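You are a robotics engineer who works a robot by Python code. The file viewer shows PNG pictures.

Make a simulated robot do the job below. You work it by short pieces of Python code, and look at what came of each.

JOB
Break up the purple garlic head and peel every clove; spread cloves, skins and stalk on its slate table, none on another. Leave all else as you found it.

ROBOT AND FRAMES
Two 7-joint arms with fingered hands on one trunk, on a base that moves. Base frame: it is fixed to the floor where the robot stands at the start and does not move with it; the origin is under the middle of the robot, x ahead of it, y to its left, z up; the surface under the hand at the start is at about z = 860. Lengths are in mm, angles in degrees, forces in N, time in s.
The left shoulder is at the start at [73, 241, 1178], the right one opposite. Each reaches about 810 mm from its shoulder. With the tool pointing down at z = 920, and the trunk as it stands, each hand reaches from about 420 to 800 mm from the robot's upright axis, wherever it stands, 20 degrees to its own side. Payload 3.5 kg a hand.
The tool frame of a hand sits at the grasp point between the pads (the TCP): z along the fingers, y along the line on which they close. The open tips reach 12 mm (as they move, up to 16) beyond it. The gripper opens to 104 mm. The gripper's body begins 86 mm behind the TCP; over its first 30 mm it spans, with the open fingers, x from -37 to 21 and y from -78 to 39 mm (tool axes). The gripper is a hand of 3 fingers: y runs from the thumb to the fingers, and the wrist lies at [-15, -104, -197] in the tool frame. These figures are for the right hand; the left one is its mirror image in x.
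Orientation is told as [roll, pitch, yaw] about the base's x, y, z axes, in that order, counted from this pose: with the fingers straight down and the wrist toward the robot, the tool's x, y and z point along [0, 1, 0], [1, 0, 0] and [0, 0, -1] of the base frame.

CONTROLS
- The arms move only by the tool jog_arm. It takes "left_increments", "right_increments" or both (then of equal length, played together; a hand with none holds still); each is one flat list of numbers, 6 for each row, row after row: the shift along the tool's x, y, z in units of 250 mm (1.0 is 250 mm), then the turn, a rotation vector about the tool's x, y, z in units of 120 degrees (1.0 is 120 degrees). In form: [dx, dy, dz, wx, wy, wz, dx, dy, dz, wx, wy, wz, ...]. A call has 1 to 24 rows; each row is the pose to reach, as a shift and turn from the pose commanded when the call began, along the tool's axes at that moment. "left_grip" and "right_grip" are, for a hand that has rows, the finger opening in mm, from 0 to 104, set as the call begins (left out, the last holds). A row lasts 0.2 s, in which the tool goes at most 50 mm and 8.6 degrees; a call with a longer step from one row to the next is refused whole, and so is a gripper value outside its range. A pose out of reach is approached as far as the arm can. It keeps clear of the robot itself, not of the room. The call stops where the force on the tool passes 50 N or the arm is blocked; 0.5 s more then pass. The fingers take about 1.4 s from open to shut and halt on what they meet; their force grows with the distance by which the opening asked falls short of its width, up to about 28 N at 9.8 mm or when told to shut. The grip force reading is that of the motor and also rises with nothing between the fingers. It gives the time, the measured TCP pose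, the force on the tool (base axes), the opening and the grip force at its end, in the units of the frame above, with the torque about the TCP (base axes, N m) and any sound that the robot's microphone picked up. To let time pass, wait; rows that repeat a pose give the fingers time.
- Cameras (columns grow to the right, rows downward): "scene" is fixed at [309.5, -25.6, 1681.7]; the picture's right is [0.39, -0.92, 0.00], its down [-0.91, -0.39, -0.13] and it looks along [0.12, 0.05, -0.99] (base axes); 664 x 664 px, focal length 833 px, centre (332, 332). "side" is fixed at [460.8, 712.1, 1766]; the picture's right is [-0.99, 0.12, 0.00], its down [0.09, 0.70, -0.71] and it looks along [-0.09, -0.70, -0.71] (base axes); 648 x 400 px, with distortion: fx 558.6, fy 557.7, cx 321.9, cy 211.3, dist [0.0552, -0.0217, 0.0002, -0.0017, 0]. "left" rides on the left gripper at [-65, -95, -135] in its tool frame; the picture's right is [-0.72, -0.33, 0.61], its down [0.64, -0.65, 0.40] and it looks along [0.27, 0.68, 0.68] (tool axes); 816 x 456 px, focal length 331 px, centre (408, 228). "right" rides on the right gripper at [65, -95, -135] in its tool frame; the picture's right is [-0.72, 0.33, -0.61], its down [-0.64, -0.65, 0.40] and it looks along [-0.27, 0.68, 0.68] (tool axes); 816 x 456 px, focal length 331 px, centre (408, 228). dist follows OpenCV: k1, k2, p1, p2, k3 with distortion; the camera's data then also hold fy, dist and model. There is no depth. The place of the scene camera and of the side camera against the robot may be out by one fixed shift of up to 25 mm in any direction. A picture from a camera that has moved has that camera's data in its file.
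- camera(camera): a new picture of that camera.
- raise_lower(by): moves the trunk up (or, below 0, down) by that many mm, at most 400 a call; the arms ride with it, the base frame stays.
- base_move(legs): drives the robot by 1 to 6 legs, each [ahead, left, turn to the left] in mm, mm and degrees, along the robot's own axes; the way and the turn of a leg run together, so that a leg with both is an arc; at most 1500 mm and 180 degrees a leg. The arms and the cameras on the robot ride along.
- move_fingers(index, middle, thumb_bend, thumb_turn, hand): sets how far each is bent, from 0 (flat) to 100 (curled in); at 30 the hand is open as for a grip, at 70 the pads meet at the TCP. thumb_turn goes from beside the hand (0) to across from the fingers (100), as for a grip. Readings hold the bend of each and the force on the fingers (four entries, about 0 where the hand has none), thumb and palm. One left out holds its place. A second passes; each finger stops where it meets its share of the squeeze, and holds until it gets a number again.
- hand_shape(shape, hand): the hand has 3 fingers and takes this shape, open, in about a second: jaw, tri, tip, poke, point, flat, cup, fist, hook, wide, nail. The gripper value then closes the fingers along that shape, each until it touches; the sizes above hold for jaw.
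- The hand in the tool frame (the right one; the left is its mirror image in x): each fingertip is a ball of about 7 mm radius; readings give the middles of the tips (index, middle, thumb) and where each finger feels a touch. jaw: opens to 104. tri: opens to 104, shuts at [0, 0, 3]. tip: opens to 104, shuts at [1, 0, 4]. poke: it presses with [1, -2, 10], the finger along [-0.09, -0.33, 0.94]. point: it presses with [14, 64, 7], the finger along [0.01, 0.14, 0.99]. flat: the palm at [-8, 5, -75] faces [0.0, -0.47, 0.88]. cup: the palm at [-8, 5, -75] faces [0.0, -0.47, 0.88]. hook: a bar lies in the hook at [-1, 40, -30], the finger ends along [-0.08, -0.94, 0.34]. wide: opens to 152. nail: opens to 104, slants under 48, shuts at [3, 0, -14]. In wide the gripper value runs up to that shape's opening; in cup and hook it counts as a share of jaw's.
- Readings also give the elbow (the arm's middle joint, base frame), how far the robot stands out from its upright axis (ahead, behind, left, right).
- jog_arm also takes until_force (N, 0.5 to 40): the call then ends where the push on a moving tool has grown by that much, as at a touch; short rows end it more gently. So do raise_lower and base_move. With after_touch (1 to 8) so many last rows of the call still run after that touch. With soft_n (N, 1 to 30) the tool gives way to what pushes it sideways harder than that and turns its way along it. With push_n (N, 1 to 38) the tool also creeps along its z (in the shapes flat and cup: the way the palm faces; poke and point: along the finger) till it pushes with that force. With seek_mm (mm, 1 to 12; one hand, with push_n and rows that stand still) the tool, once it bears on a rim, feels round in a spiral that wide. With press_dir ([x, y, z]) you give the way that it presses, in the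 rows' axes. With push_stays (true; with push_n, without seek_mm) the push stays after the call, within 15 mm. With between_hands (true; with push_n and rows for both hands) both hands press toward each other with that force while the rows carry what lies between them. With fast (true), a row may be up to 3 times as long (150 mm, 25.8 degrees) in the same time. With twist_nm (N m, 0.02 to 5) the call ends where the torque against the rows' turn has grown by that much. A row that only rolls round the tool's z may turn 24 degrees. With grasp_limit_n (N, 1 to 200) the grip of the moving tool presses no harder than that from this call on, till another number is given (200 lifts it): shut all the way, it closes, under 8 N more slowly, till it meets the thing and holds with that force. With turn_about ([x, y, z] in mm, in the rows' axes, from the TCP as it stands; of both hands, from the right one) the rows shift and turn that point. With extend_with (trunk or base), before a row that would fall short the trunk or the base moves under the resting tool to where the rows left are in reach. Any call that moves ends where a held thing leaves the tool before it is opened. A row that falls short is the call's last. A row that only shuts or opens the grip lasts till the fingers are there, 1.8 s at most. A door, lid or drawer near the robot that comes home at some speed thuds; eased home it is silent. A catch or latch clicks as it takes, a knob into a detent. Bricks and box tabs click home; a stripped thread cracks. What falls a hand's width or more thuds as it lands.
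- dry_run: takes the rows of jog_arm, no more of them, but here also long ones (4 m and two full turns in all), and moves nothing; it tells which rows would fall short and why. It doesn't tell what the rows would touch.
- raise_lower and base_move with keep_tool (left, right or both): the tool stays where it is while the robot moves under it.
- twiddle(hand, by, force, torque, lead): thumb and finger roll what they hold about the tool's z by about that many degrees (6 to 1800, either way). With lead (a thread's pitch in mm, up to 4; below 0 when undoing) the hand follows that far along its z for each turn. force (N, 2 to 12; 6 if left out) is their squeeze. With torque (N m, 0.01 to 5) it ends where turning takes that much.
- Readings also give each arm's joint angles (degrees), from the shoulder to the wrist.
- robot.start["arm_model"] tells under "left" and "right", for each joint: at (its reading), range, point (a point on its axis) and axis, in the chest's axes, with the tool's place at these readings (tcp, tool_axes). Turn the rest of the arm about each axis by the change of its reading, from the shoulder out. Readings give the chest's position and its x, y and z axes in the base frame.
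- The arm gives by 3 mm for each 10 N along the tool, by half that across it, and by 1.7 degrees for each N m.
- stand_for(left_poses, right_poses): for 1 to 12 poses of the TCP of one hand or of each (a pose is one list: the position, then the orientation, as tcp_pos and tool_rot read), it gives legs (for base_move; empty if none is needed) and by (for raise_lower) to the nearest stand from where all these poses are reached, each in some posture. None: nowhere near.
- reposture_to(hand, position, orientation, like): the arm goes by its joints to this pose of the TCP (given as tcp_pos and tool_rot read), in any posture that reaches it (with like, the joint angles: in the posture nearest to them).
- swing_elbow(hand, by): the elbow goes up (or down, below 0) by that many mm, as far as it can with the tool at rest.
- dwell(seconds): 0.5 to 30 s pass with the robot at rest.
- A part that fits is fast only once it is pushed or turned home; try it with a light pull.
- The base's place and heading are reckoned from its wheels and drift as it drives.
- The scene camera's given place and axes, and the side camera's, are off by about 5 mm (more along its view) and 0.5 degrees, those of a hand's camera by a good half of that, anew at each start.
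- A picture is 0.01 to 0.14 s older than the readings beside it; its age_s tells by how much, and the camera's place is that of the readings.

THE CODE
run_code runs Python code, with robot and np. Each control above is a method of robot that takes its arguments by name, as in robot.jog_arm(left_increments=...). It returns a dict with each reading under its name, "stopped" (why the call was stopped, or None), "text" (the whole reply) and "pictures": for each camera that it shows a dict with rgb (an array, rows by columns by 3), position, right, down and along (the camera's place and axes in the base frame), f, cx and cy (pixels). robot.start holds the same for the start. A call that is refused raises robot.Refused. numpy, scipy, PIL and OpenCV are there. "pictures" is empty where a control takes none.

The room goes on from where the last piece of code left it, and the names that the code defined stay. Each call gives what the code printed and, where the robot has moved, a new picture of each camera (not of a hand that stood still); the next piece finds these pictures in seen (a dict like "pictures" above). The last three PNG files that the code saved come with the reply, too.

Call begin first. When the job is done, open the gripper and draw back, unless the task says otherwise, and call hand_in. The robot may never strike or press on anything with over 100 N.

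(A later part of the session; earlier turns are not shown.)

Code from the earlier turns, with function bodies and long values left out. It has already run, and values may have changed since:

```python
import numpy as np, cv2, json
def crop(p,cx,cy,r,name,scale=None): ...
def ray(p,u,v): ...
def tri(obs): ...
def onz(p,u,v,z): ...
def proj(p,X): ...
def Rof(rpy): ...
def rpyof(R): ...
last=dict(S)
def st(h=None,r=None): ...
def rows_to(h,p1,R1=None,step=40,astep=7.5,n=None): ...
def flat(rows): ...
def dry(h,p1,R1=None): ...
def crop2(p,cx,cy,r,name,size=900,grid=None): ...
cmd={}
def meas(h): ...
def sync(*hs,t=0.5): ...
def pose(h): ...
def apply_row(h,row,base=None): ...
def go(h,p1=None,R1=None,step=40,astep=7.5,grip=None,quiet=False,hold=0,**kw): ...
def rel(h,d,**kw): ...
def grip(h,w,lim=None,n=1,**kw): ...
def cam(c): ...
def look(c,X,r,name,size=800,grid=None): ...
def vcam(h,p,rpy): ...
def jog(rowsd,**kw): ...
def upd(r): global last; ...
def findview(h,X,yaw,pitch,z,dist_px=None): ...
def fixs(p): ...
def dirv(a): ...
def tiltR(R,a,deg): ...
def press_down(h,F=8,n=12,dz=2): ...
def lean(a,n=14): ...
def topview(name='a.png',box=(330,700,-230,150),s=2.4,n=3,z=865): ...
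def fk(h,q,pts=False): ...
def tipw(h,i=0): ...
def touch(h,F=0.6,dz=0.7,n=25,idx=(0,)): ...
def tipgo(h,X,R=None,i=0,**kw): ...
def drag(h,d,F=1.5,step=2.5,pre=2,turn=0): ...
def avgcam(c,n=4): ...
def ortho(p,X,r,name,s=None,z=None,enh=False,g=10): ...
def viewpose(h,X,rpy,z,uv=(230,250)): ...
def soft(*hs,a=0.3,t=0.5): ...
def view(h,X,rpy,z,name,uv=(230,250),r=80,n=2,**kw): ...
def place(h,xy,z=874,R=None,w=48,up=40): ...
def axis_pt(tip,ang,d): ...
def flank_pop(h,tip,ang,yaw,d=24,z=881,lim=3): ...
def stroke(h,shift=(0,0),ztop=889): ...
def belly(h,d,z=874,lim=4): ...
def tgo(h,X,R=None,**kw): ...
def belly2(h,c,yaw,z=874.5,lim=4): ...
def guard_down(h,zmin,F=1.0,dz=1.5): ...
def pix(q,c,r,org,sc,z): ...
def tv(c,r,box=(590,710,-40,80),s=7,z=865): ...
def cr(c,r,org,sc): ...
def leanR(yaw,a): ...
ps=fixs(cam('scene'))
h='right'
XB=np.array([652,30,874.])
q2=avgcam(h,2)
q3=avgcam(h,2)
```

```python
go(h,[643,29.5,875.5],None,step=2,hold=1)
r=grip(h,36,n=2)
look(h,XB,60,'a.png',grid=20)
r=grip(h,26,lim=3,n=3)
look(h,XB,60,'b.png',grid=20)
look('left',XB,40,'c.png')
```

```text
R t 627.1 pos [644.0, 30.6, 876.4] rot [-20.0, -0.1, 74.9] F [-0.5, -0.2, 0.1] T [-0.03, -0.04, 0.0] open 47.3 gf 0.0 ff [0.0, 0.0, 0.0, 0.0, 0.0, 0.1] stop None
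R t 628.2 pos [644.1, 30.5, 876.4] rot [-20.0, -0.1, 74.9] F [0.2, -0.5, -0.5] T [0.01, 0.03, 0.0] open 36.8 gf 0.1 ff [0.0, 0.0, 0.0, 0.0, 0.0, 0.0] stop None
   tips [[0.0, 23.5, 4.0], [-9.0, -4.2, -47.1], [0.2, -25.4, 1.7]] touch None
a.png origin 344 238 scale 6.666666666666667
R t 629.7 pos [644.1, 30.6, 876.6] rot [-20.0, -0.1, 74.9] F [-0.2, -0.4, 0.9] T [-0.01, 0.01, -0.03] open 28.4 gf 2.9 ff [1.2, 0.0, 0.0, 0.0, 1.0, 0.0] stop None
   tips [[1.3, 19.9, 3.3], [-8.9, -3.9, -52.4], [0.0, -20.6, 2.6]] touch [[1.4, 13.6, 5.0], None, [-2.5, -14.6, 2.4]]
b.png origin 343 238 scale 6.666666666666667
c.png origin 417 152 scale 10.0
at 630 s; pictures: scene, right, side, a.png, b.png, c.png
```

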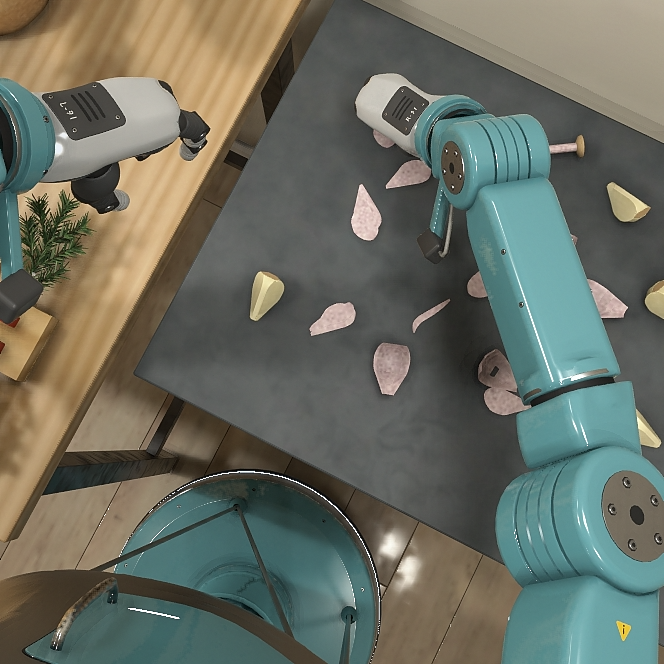

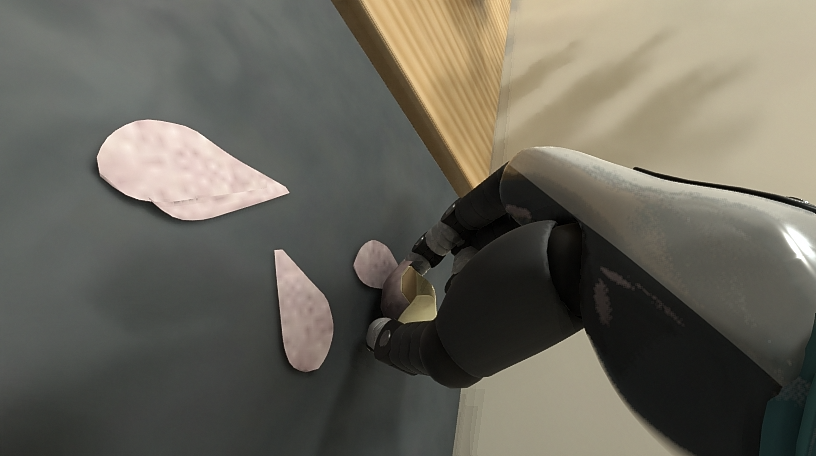

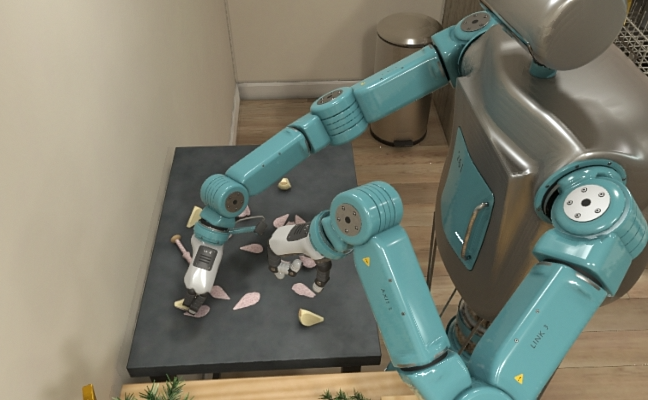

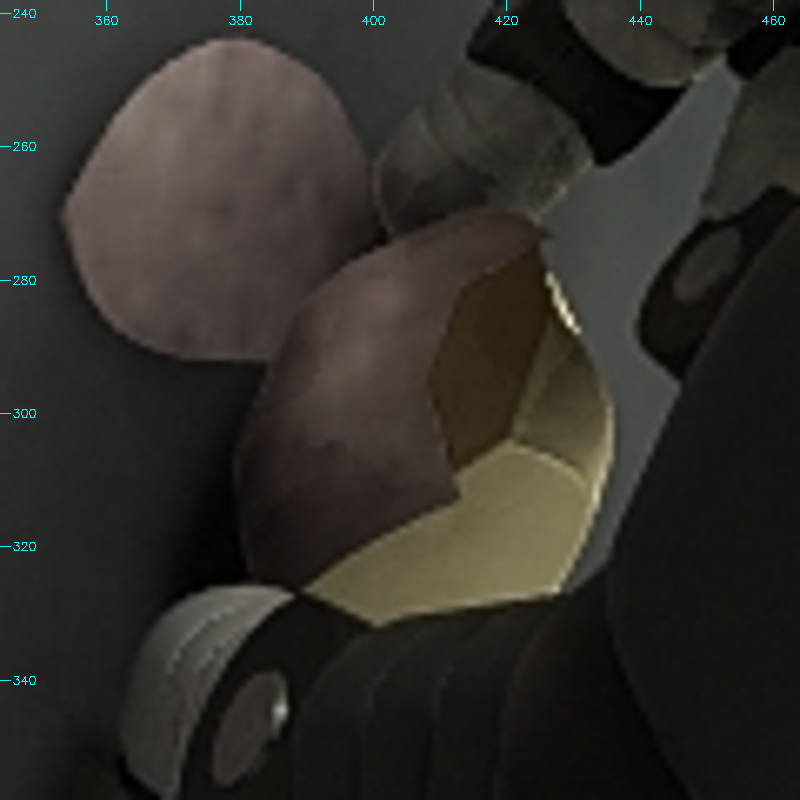

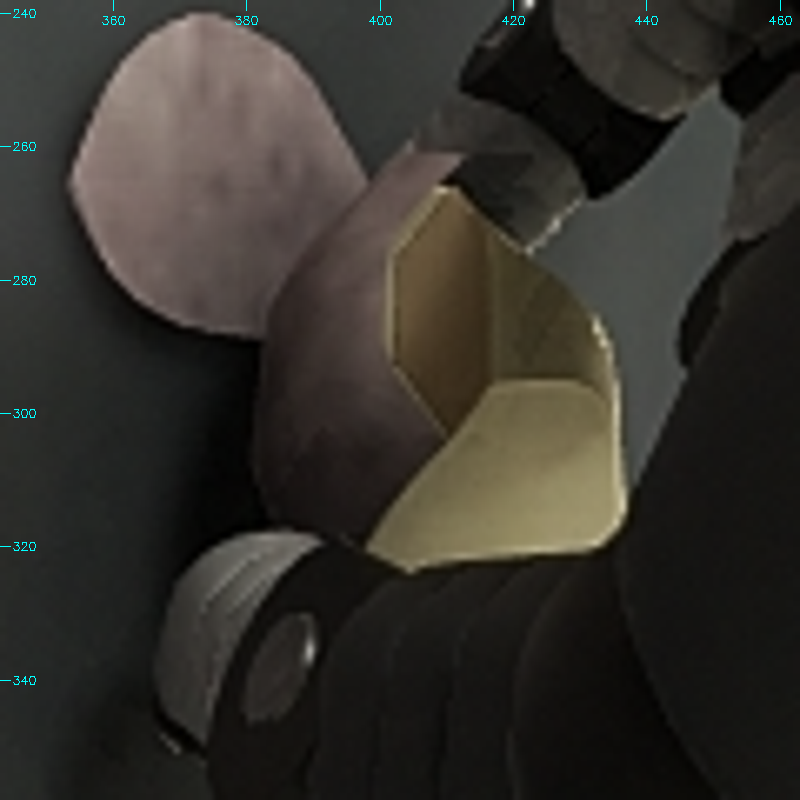

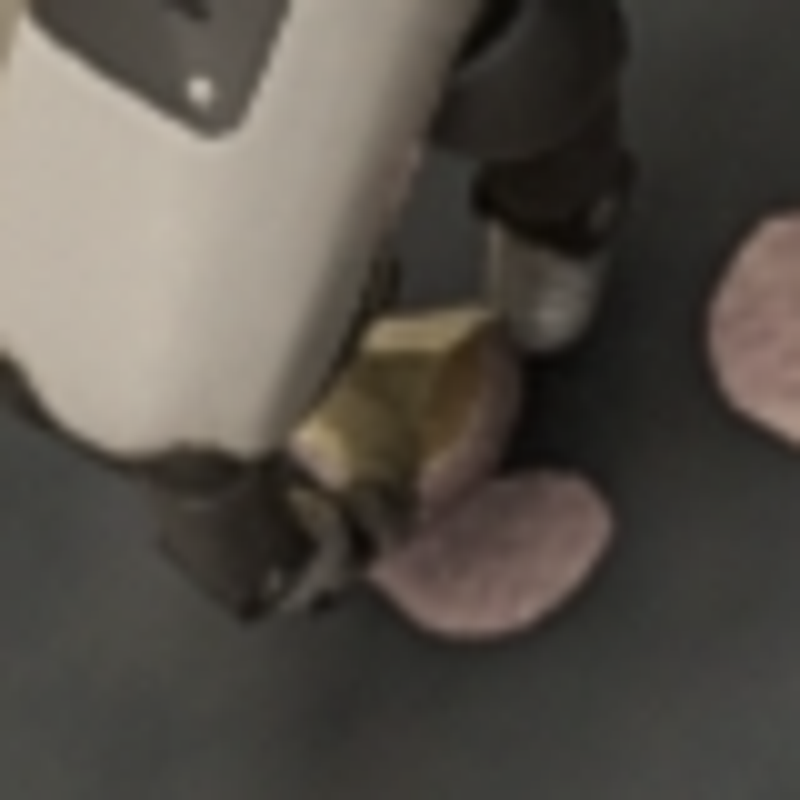

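```python
r=grip(h,22,lim=3,n=3)
look(h,XB,60,'a.png',grid=20)
if not r['stopped']:
    r=go(h,cmd[h][0]+[0,0,9],None,step=1.5)
    look(h,XB,60,'b.png',grid=20)
    p=cam('side'); u,v=proj(p,XB); crop2(p,u,v,30,'c.png')
```

```text
R t 630.5 pos [644.1, 30.7, 876.8] rot [-20.0, -0.1, 74.9] F [1.0, 0.7, -0.1] T [-0.05, 0.03, 0.02] open 26.8 gf 2.7 ff [2.6, 0.0, 0.1, 0.0, 1.9, 0.0] stop None
   tips [[0.1, 18.8, 3.2], [-9.5, -3.9, -53.8], [0.1, -19.3, 2.2]] touch [[0.6, 13.6, 4.7], None, [-2.9, -14.3, 1.7]]
a.png origin 343 238 scale 6.666666666666667
   NOTE 631.8 ['stopped in row 3 (right hand): the held thing left the tool; the commanded pose is now the measured one']
R t 631.8 pos [642.7, 29.9, 876.5] rot [-20.0, -0.1, 74.8] F [-0.2, 0.5, -0.3] T [0.0, 0.0, -0.03] open 21.1 gf 0.0 ff [0.0, 0.1, 0.1, 0.1, 0.1, 0.0] stop stopped in row 3 (right hand): the held thing left the tool; the commanded pose is now the measured one
b.png origin 345 240 scale 6.666666666666667
c.png origin 151 269 scale 15.0
at 632 s; pictures: scene, right, side, a.png, b.png, c.png
```

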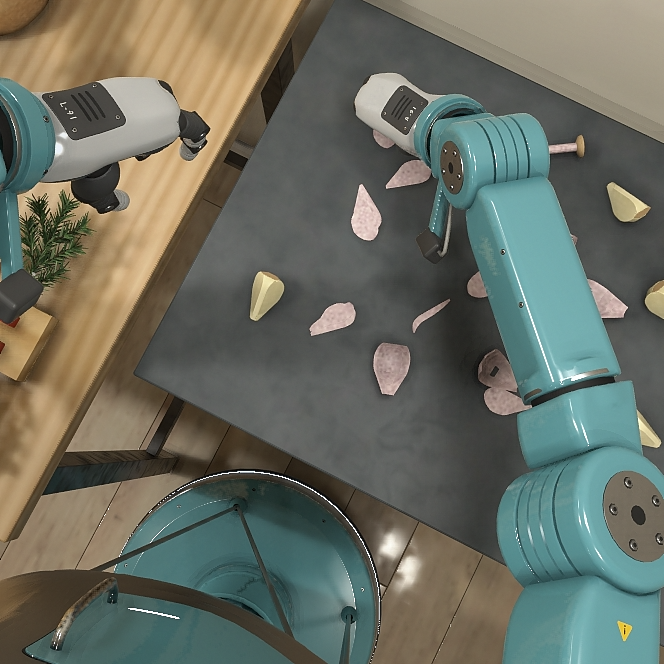

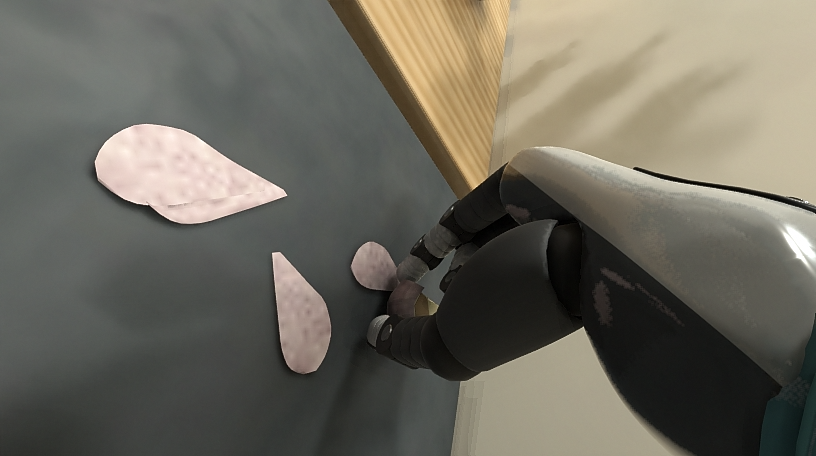

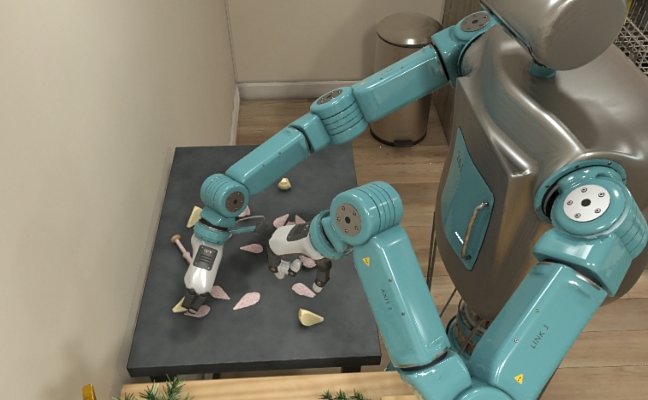

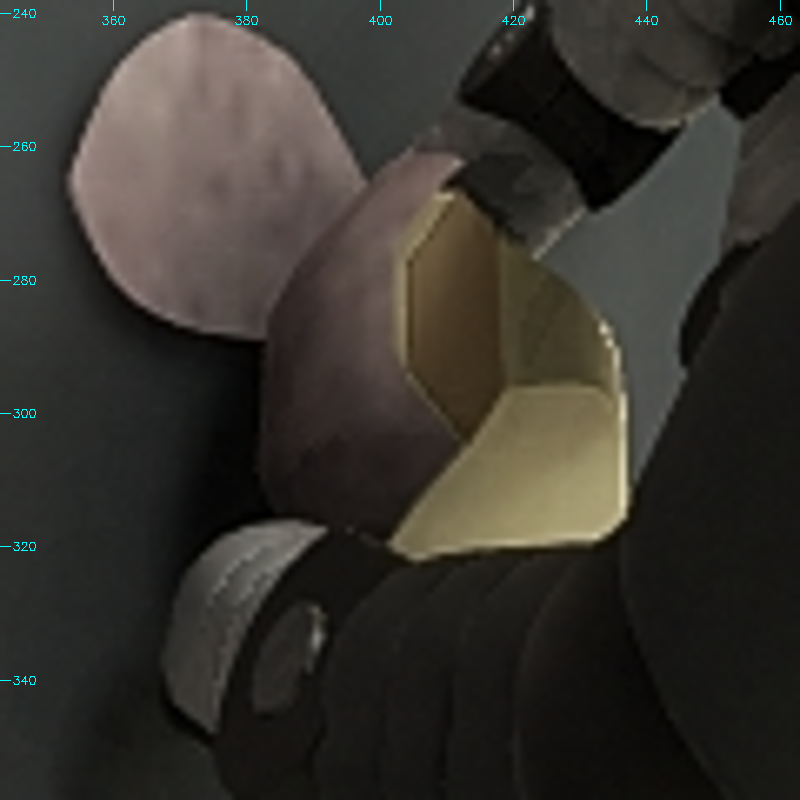

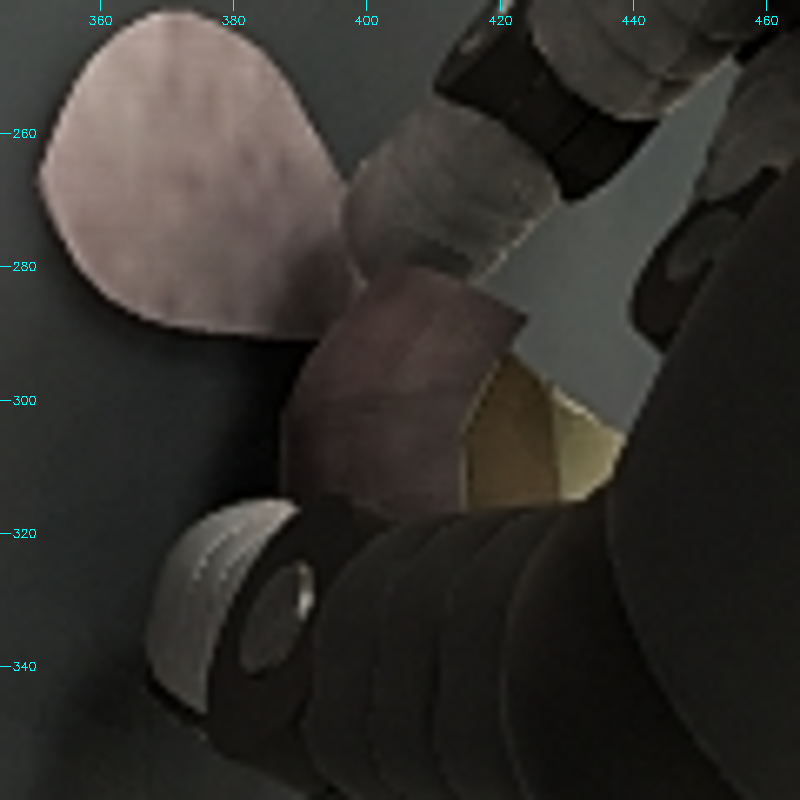

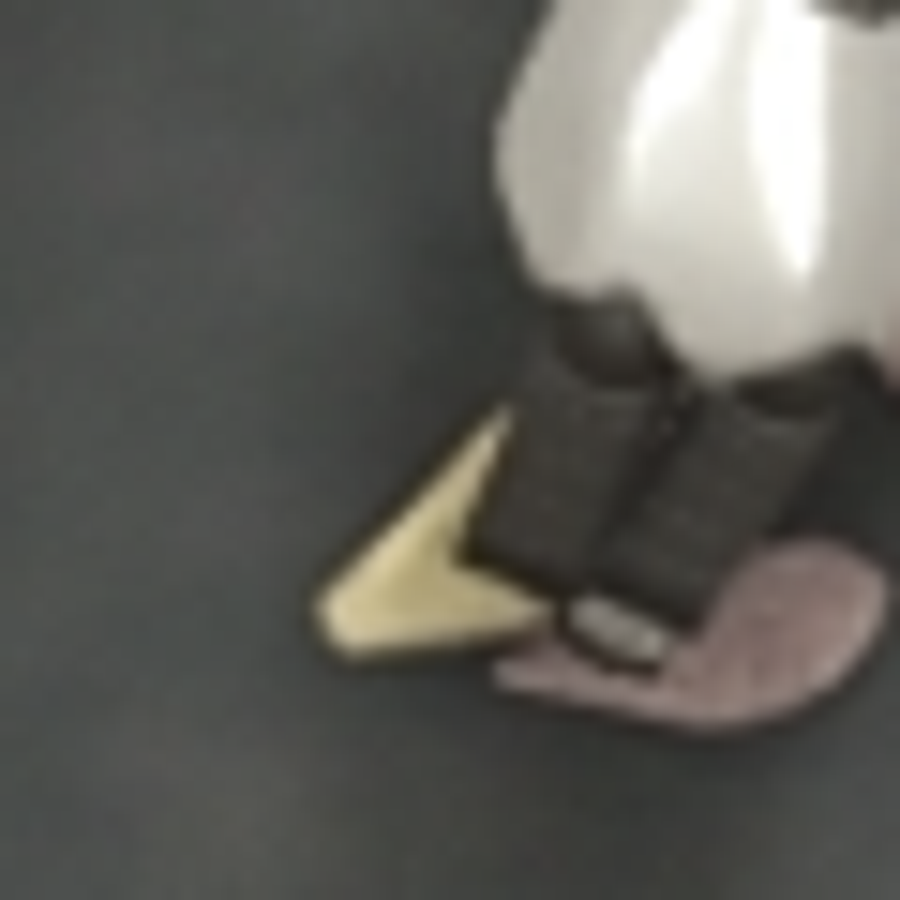

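```python
grip(h,40,n=2)
rel(h,[-8,0,50],step=8)
go(h,[610,-50,945],[-15,0,60],step=20,astep=5); soft(h)
XB=np.array([660,30,872.])
q2=avgcam(h,2); q2['rgb']=q2['rgb'].astype(np.uint8); u,v=proj(q2,XB); crop2(q2,u,v,45,'a.png',grid=20)
topview('b.png',box=(590,710,-40,80),s=7)
p=cam('side'); u,v=proj(p,XB); crop2(p,u,v,30,'c.png')
```

```text
R t 633.0 pos [642.6, 30.0, 876.5] rot [-20.0, -0.1, 74.9] F [0.6, -0.3, -0.2] T [0.04, -0.01, -0.04] open 37.5 gf 0.1 ff [0.0, 0.0, 0.0, 0.1, 0.0, 0.0] stop None
   tips [[0.1, 26.8, 3.5], [-9.3, -3.2, -47.0], [0.0, -28.4, 3.1]] touch None
R t 634.8 pos [635.3, 30.3, 928.0] rot [-20.0, -0.1, 74.9] F [0.5, 1.0, 0.4] T [-0.06, -0.01, -0.04] open 37.6 gf 0.0 ff [0.1, 0.0, 0.1, 0.1, 0.0, 0.1] stop None
R t 636.2 pos [612.3, -49.5, 947.5] rot [-15.0, -0.1, 59.9] F [-0.2, -0.7, 0.0] T [-0.02, 0.02, 0.04] open 37.6 gf 0.0 ff [0.0, 0.1, 0.0, 0.0, 0.0, 0.1] stop None
a.png origin 325 175 scale 10.0
c.png origin 147 270 scale 15.0
at 637 s; pictures: scene, right, side, a.png, b.png, c.png
```

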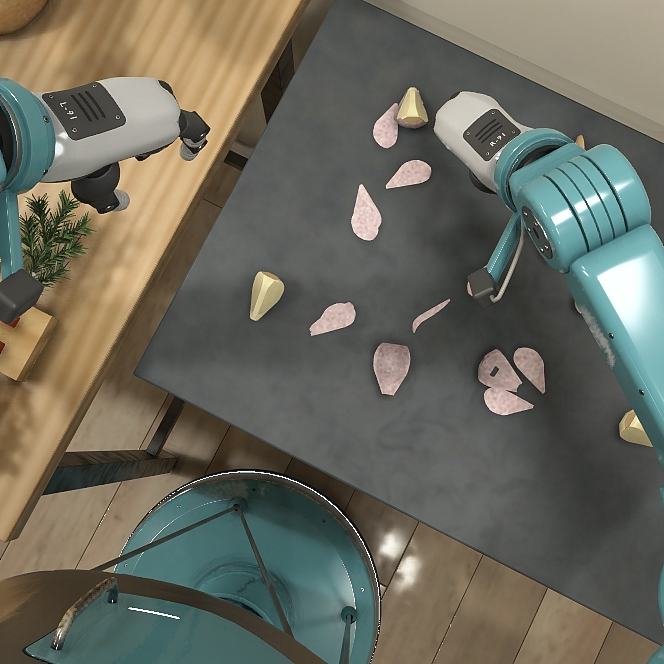

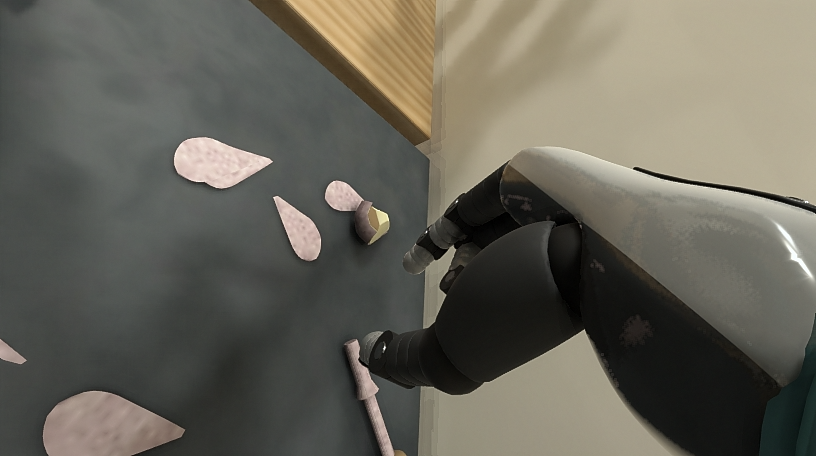

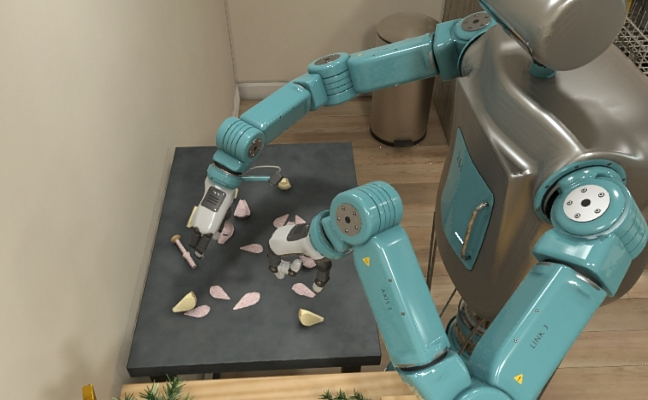

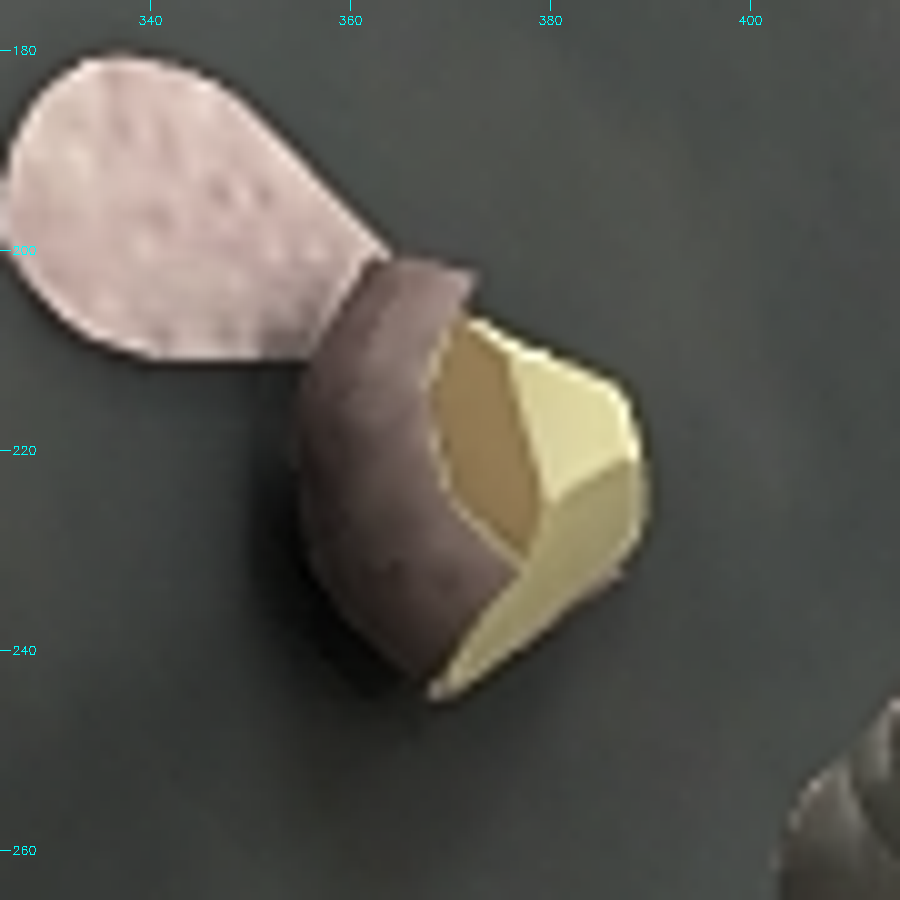

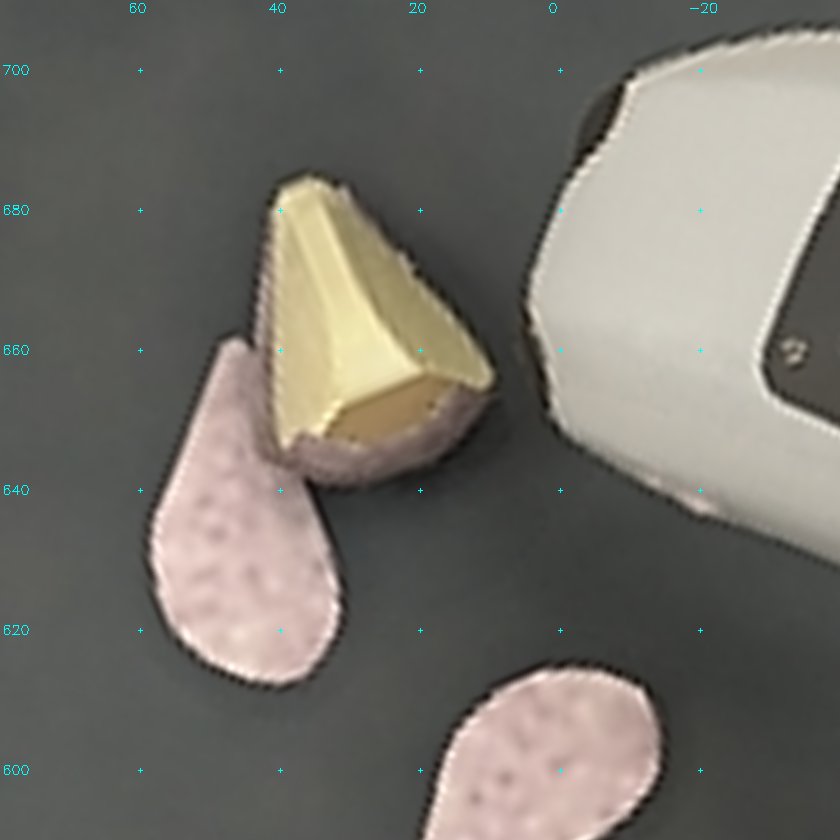

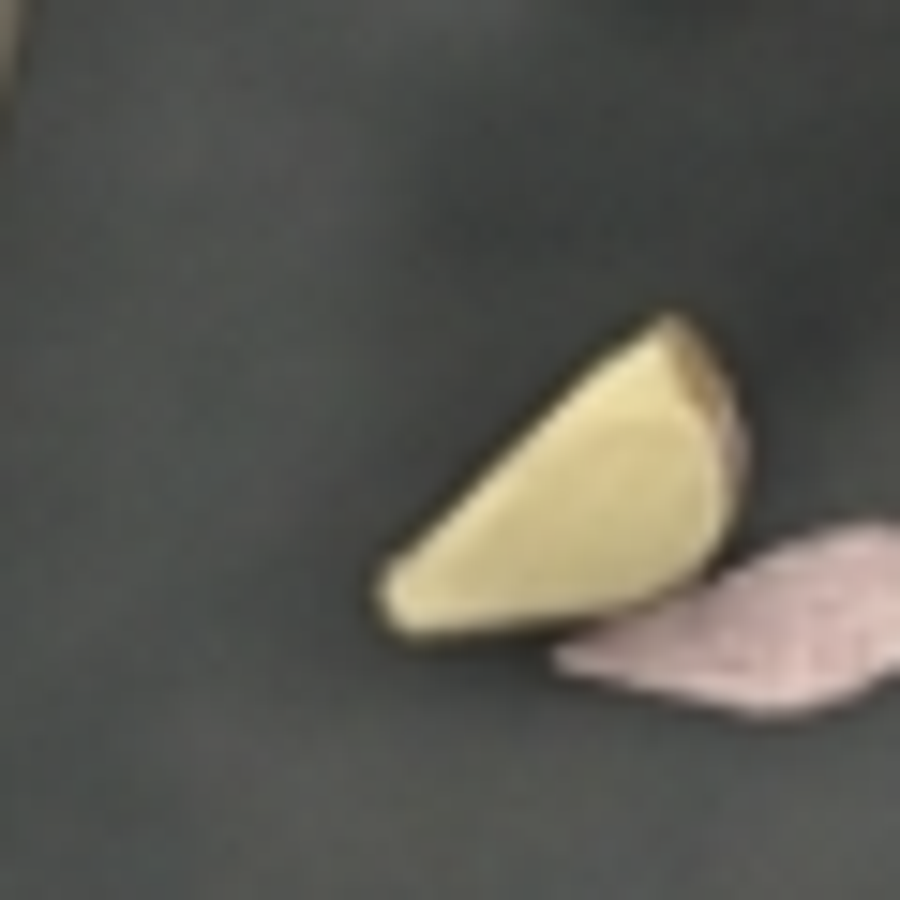

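```python
go('right',[520,-280,1010],[0,0,10],step=35)
h='left'
go(h,[590,90,980],[0,0,-50],step=35,grip=48)
go(h,[640,75,930],[5,0,-60],step=20,astep=5); soft(h); soft(h)
XB=np.array([660,28,874.])
qa=avgcam(h,3); qa['rgb']=qa['rgb'].astype(np.uint8); u,v=proj(qa,XB); crop2(qa,u,v,45,'a.png',grid=20)
print(qa['position'])
go(h,[645,-10,930],[0,0,-85],step=20,astep=5); soft(h); soft(h)
qb=avgcam(h,3); qb['rgb']=qb['rgb'].astype(np.uint8); u,v=proj(qb,XB); crop2(qb,u,v,45,'b.png',grid=20)
print(qb['position'],last['left_joint angles'])
```

```text
R t 638.8 pos [519.3, -281.0, 1011.6] rot [0.0, 0.2, 9.8] F [0.3, 0.1, -1.1] T [0.02, 0.02, -0.03] open 37.6 gf 0.0 ff [0.0, 0.0, 0.1, 0.1, 0.0, 0.0] stop None
L t 640.5 pos [589.4, 90.0, 980.6] rot [0.2, 0.5, -49.8] F [-0.2, 0.6, -0.1] T [-0.01, 0.0, -0.02] open 46.9 gf 0.0 ff [0.1, 0.0, 0.1, 0.0, 0.0, 0.0] stop None
L t 641.8 pos [638.2, 76.5, 931.2] rot [5.1, 0.2, -59.8] F [0.7, 0.4, 0.7] T [-0.01, 0.02, 0.01] open 46.9 gf 0.2 ff [0.0, 0.0, 0.0, 0.1, 0.0, 0.0] stop None
a.png origin 403 200 scale 10.0
[ 524.5  121.7 1059.2]
   NOTE 644.1 ['left hand out of reach, approached as far as the arm can: row 4 (row 4: the arm is stretched; short by 12.0 mm and 3.0 degrees)']
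L t 644.1 pos [642.5, 31.3, 931.8] rot [2.5, 0.2, -73.2] F [0.3, 0.2, -0.2] T [0.0, 0.01, 0.0] open 46.9 gf 0.2 ff [0.1, 0.1, 0.0, 0.0, 0.1, 0.0] stop None
b.png origin 402 275 scale 10.0
[ 546.2  100.  1062.6] [81.3, -7.3, -45.1, 10.3, 74.9, -64.3, -69.0]
at 645 s; pictures: scene, right, left, side, a.png, b.png
```

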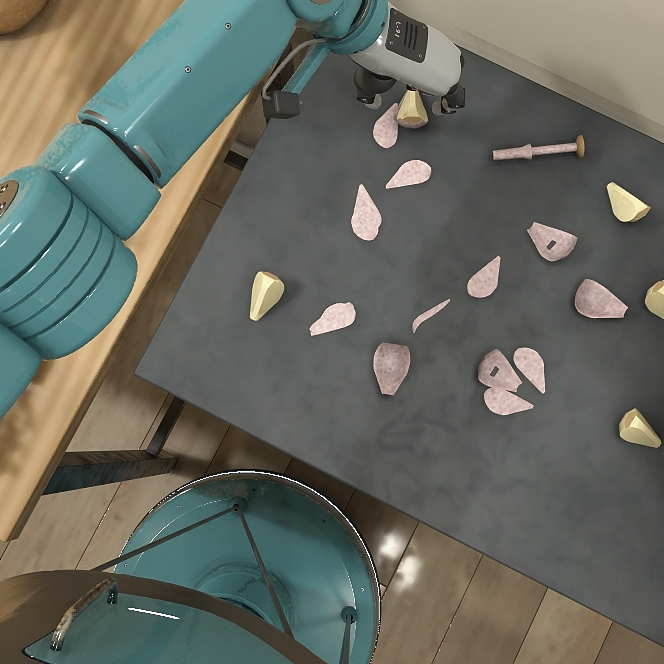

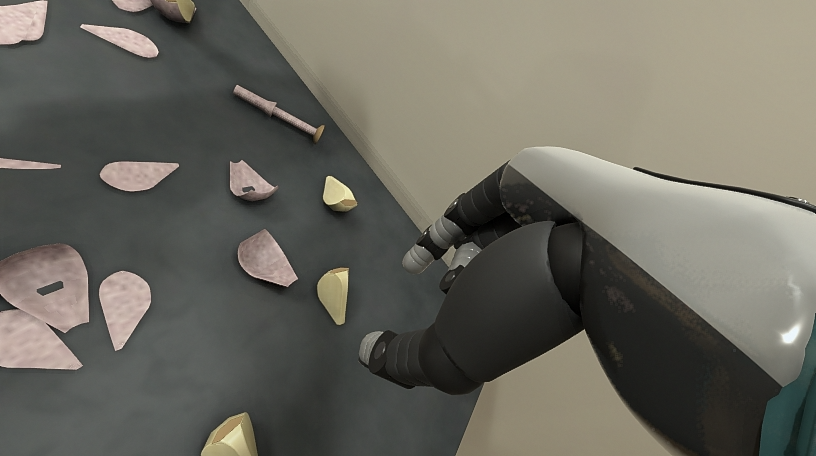

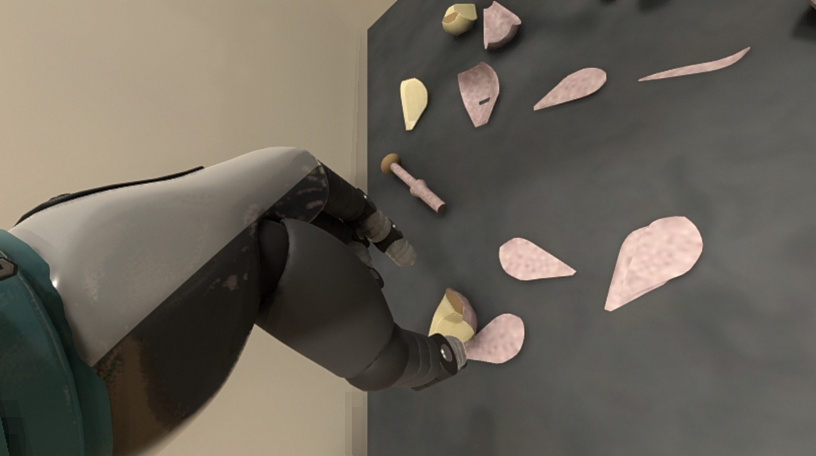

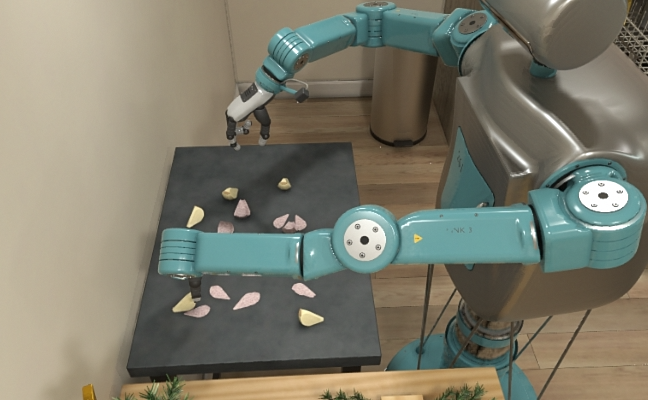

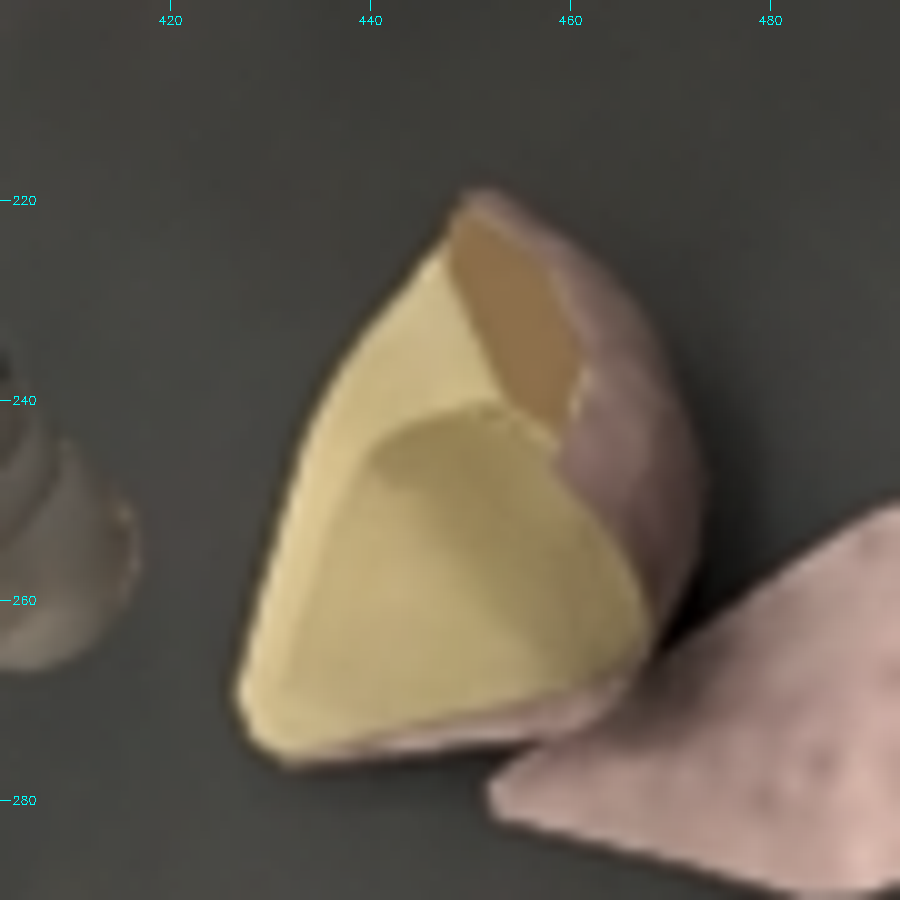

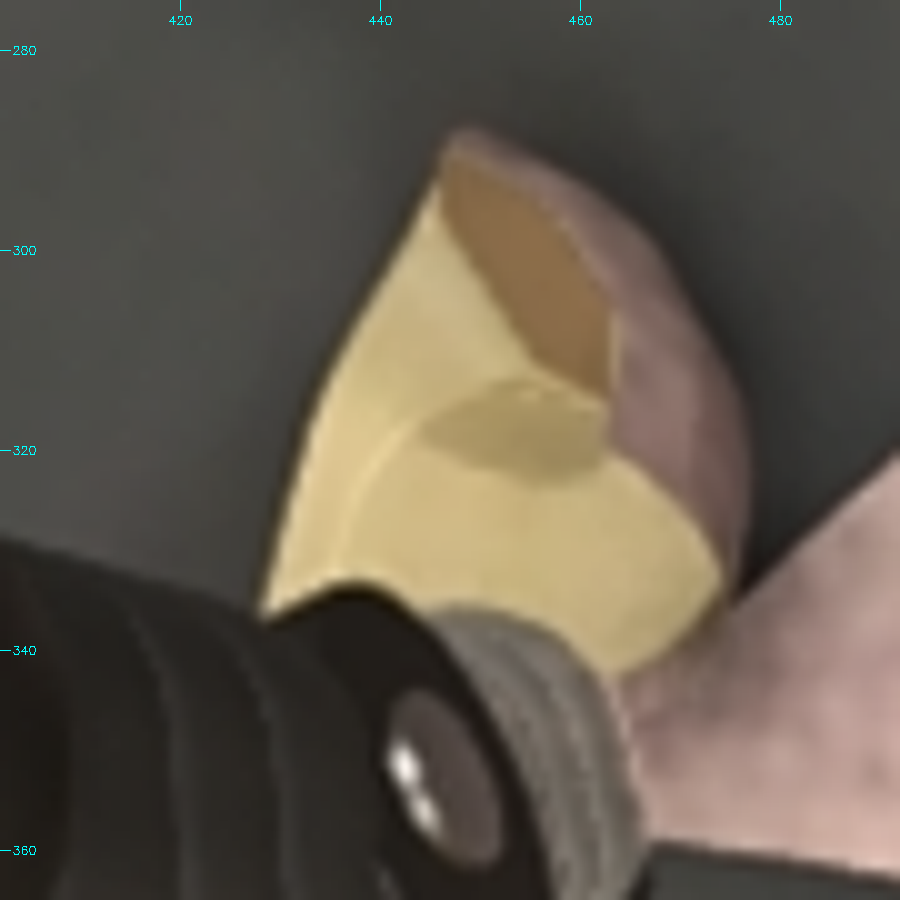

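```python
sync('left')
go(h,[630,35,935],[22,0,-72],step=15,astep=5); sync('left'); st(h); print(last['left_joint angles'],last['left_elbow'])
for nm,a,b in [('L corner',(652,625),(283,447)),('root top L',(500,400),(333,400)),('root top R',(443,250),(425,372)),('root low L',(553,440),(322,432)),('tip',(255,730),(300,182))]:
    print(nm,tri([(qa,*cr(*a,(403,200),10)),(ps,*tv(*b))]))
for nm,a,b in [('R corner',(445,692),(493,385)),('root top L',(512,365),(333,400)),('root top R',(545,500),(425,372))]:
    print(nm,tri([(q2,*cr(*a,(325,175),10)),(ps,*tv(*b))]))
for z in (870,874,878): print(z,onz(qa,*cr(600,682,(403,200),10),z).round(1),onz(qa,*cr(652,625,(403,200),10),z).round(1),onz(ps,*tv(493,385),z).round(1))
```

```text
L t 647.1 pos [629.9, 34.6, 933.8] rot [22.1, 0.2, -71.8] F [0.0, 0.5, -0.2] T [-0.01, 0.02, 0.0] open 46.9 gf 0.1 ff [0.0, 0.0, 0.0, 0.0, 0.0, 0.0] stop None
L t 647.6 pos [630.0, 34.5, 933.9] rot [22.1, 0.2, -71.9] F [0.4, -0.8, -0.2] T [0.01, -0.02, 0.02] open 46.9 gf 0.0 ff [0.0, 0.0, 0.0, 0.0, 0.0, 0.0] stop None
[64.3, 13.1, -55.7, 68.6, 53.6, -57.7, -37.2] [320.3, 285.9, 1094.0]
L corner (array([647.9,  40.2, 863.8]), [1.3, 1.3])
root top L (array([644.9,  31.3, 886.9]), [1.1, 1.1])
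root top R (array([649.1,  18.6, 887.2]), [1.5, 1.5])
root low L (array([642.6,  33.3, 883.2]), [1.7, 1.7])
tip (array([688.9,  38.9, 858.3]), [2.0, 2.0])
R corner (array([650.9,   6.6, 879.9]), [3.0, 3.0])
root top L (array([643.5,  28.5, 892.9]), [2.7, 2.7])
root top R (array([645.1,  16.1, 896.4]), [1.9, 1.9])
870 [649.8  46.4 870. ] [645.3  43.1 870. ] [653.    9.3 870. ]
874 [647.1  48.  874. ] [642.8  44.7 874. ] [651.3   9.1 874. ]
878 [644.5  49.6 878. ] [640.2  46.4 878. ] [649.6   9.  878. ]
at 648 s; pictures: scene, left, side
```

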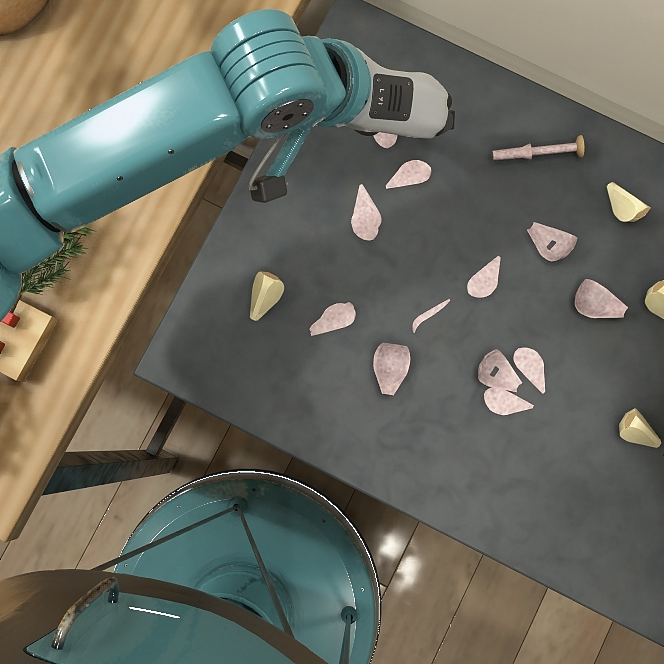

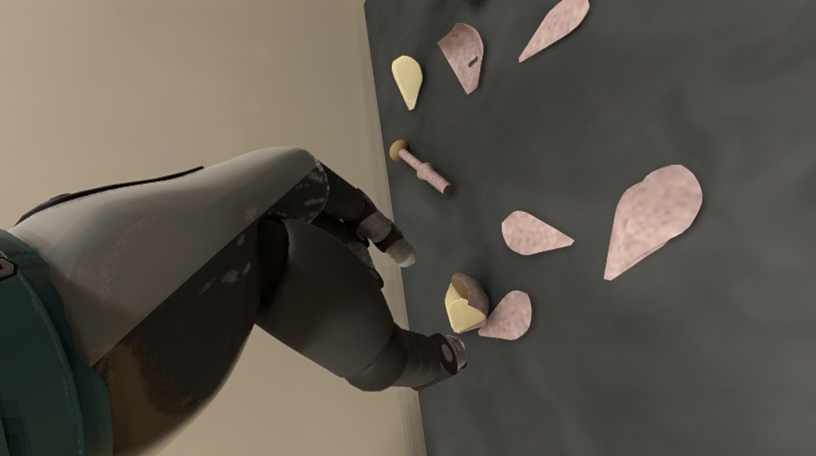

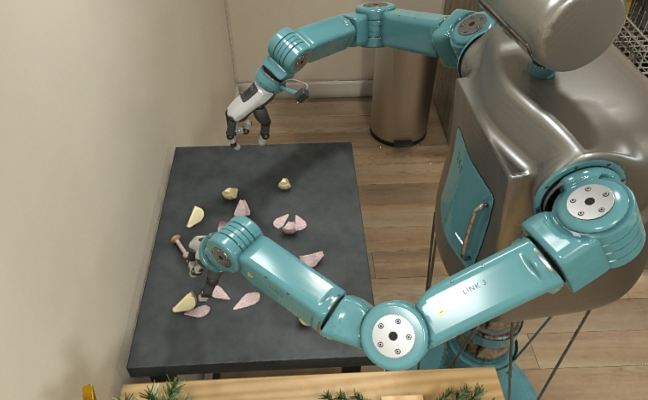

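```python
go(h,[650.5,23.5,915],[27,0,-86],step=15,astep=5,grip=46,hold=1); soft(h); soft(h)
print(last['left_joint angles'])
go(h,[650.5,23.5,885],None,step=6,hold=1)
guard_down(h,880,F=0.8,dz=1.25)
print(tipw(h,0),tipw(h,2))
look(h,XB,55,'a.png',grid=20)
r=grip(h,34,n=2)
r=grip(h,25,lim=2,n=3)
look(h,XB,55,'b.png',grid=20)
look('right',XB,35,'c.png')
```

```text
L t 648.6 pos [649.5, 23.9, 915.5] rot [27.0, -0.3, -86.0] F [-0.8, 0.7, 0.1] T [0.0, 0.0, -0.03] open 47.0 gf 0.0 ff [0.0, 0.1, 0.0, 0.0, 0.1, 0.0] stop None
[65.3, 9.1, -54.6, 55.1, 66.7, -52.2, -65.8]
L t 651.1 pos [650.3, 23.4, 884.4] rot [26.9, -0.3, -85.9] F [-0.7, -0.6, 0.7] T [0.01, -0.02, 0.01] open 47.0 gf 0.1 ff [0.0, 0.1, 0.0, 0.0, 0.1, 0.0] stop None
L t 653.1 pos [650.5, 23.7, 880.4] rot [26.9, -0.3, -85.9] F [-1.0, -1.2, -0.2] T [0.03, 0.03, -0.02] open 47.0 gf 0.2 ff [0.0, 0.1, 0.0, 0.0, 0.2, 0.0] stop None
   cmd [650.5  23.5 880. ] None
[654.99209382  -6.17211973 877.2619184 ] [650.62752248  55.27645659 877.74460414]
a.png origin 365 255 scale 7.2727272727272725
L t 654.4 pos [650.6, 23.7, 880.4] rot [26.9, -0.3, -85.9] F [0.2, 0.2, -1.0] T [-0.02, 0.02, 0.02] open 32.9 gf 0.2 ff [0.0, 0.0, 0.1, 0.0, 0.1, 0.0] stop None
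   tips [[-0.3, 22.5, 4.4], [8.9, -4.0, -48.5], [0.0, -23.7, 2.8]] touch None
L t 656.2 pos [650.5, 23.6, 880.6] rot [26.9, -0.3, -85.9] F [0.3, -0.6, -0.2] T [-0.01, -0.02, 0.01] open 28.5 gf 2.1 ff [0.9, 0.0, 0.0, 0.0, 1.0, 0.1] stop None
   tips [[-1.5, 19.3, 3.2], [9.5, -4.2, -50.7], [0.0, -19.6, 3.4]] touch [[-0.4, 13.4, 3.9], None, [-1.3, -13.8, 4.3]]
b.png origin 365 255 scale 7.2727272727272725
c.png origin 140 -31 scale 11.428571428571429
at 656 s; pictures: scene, left, side, a.png, b.png, c.png
```

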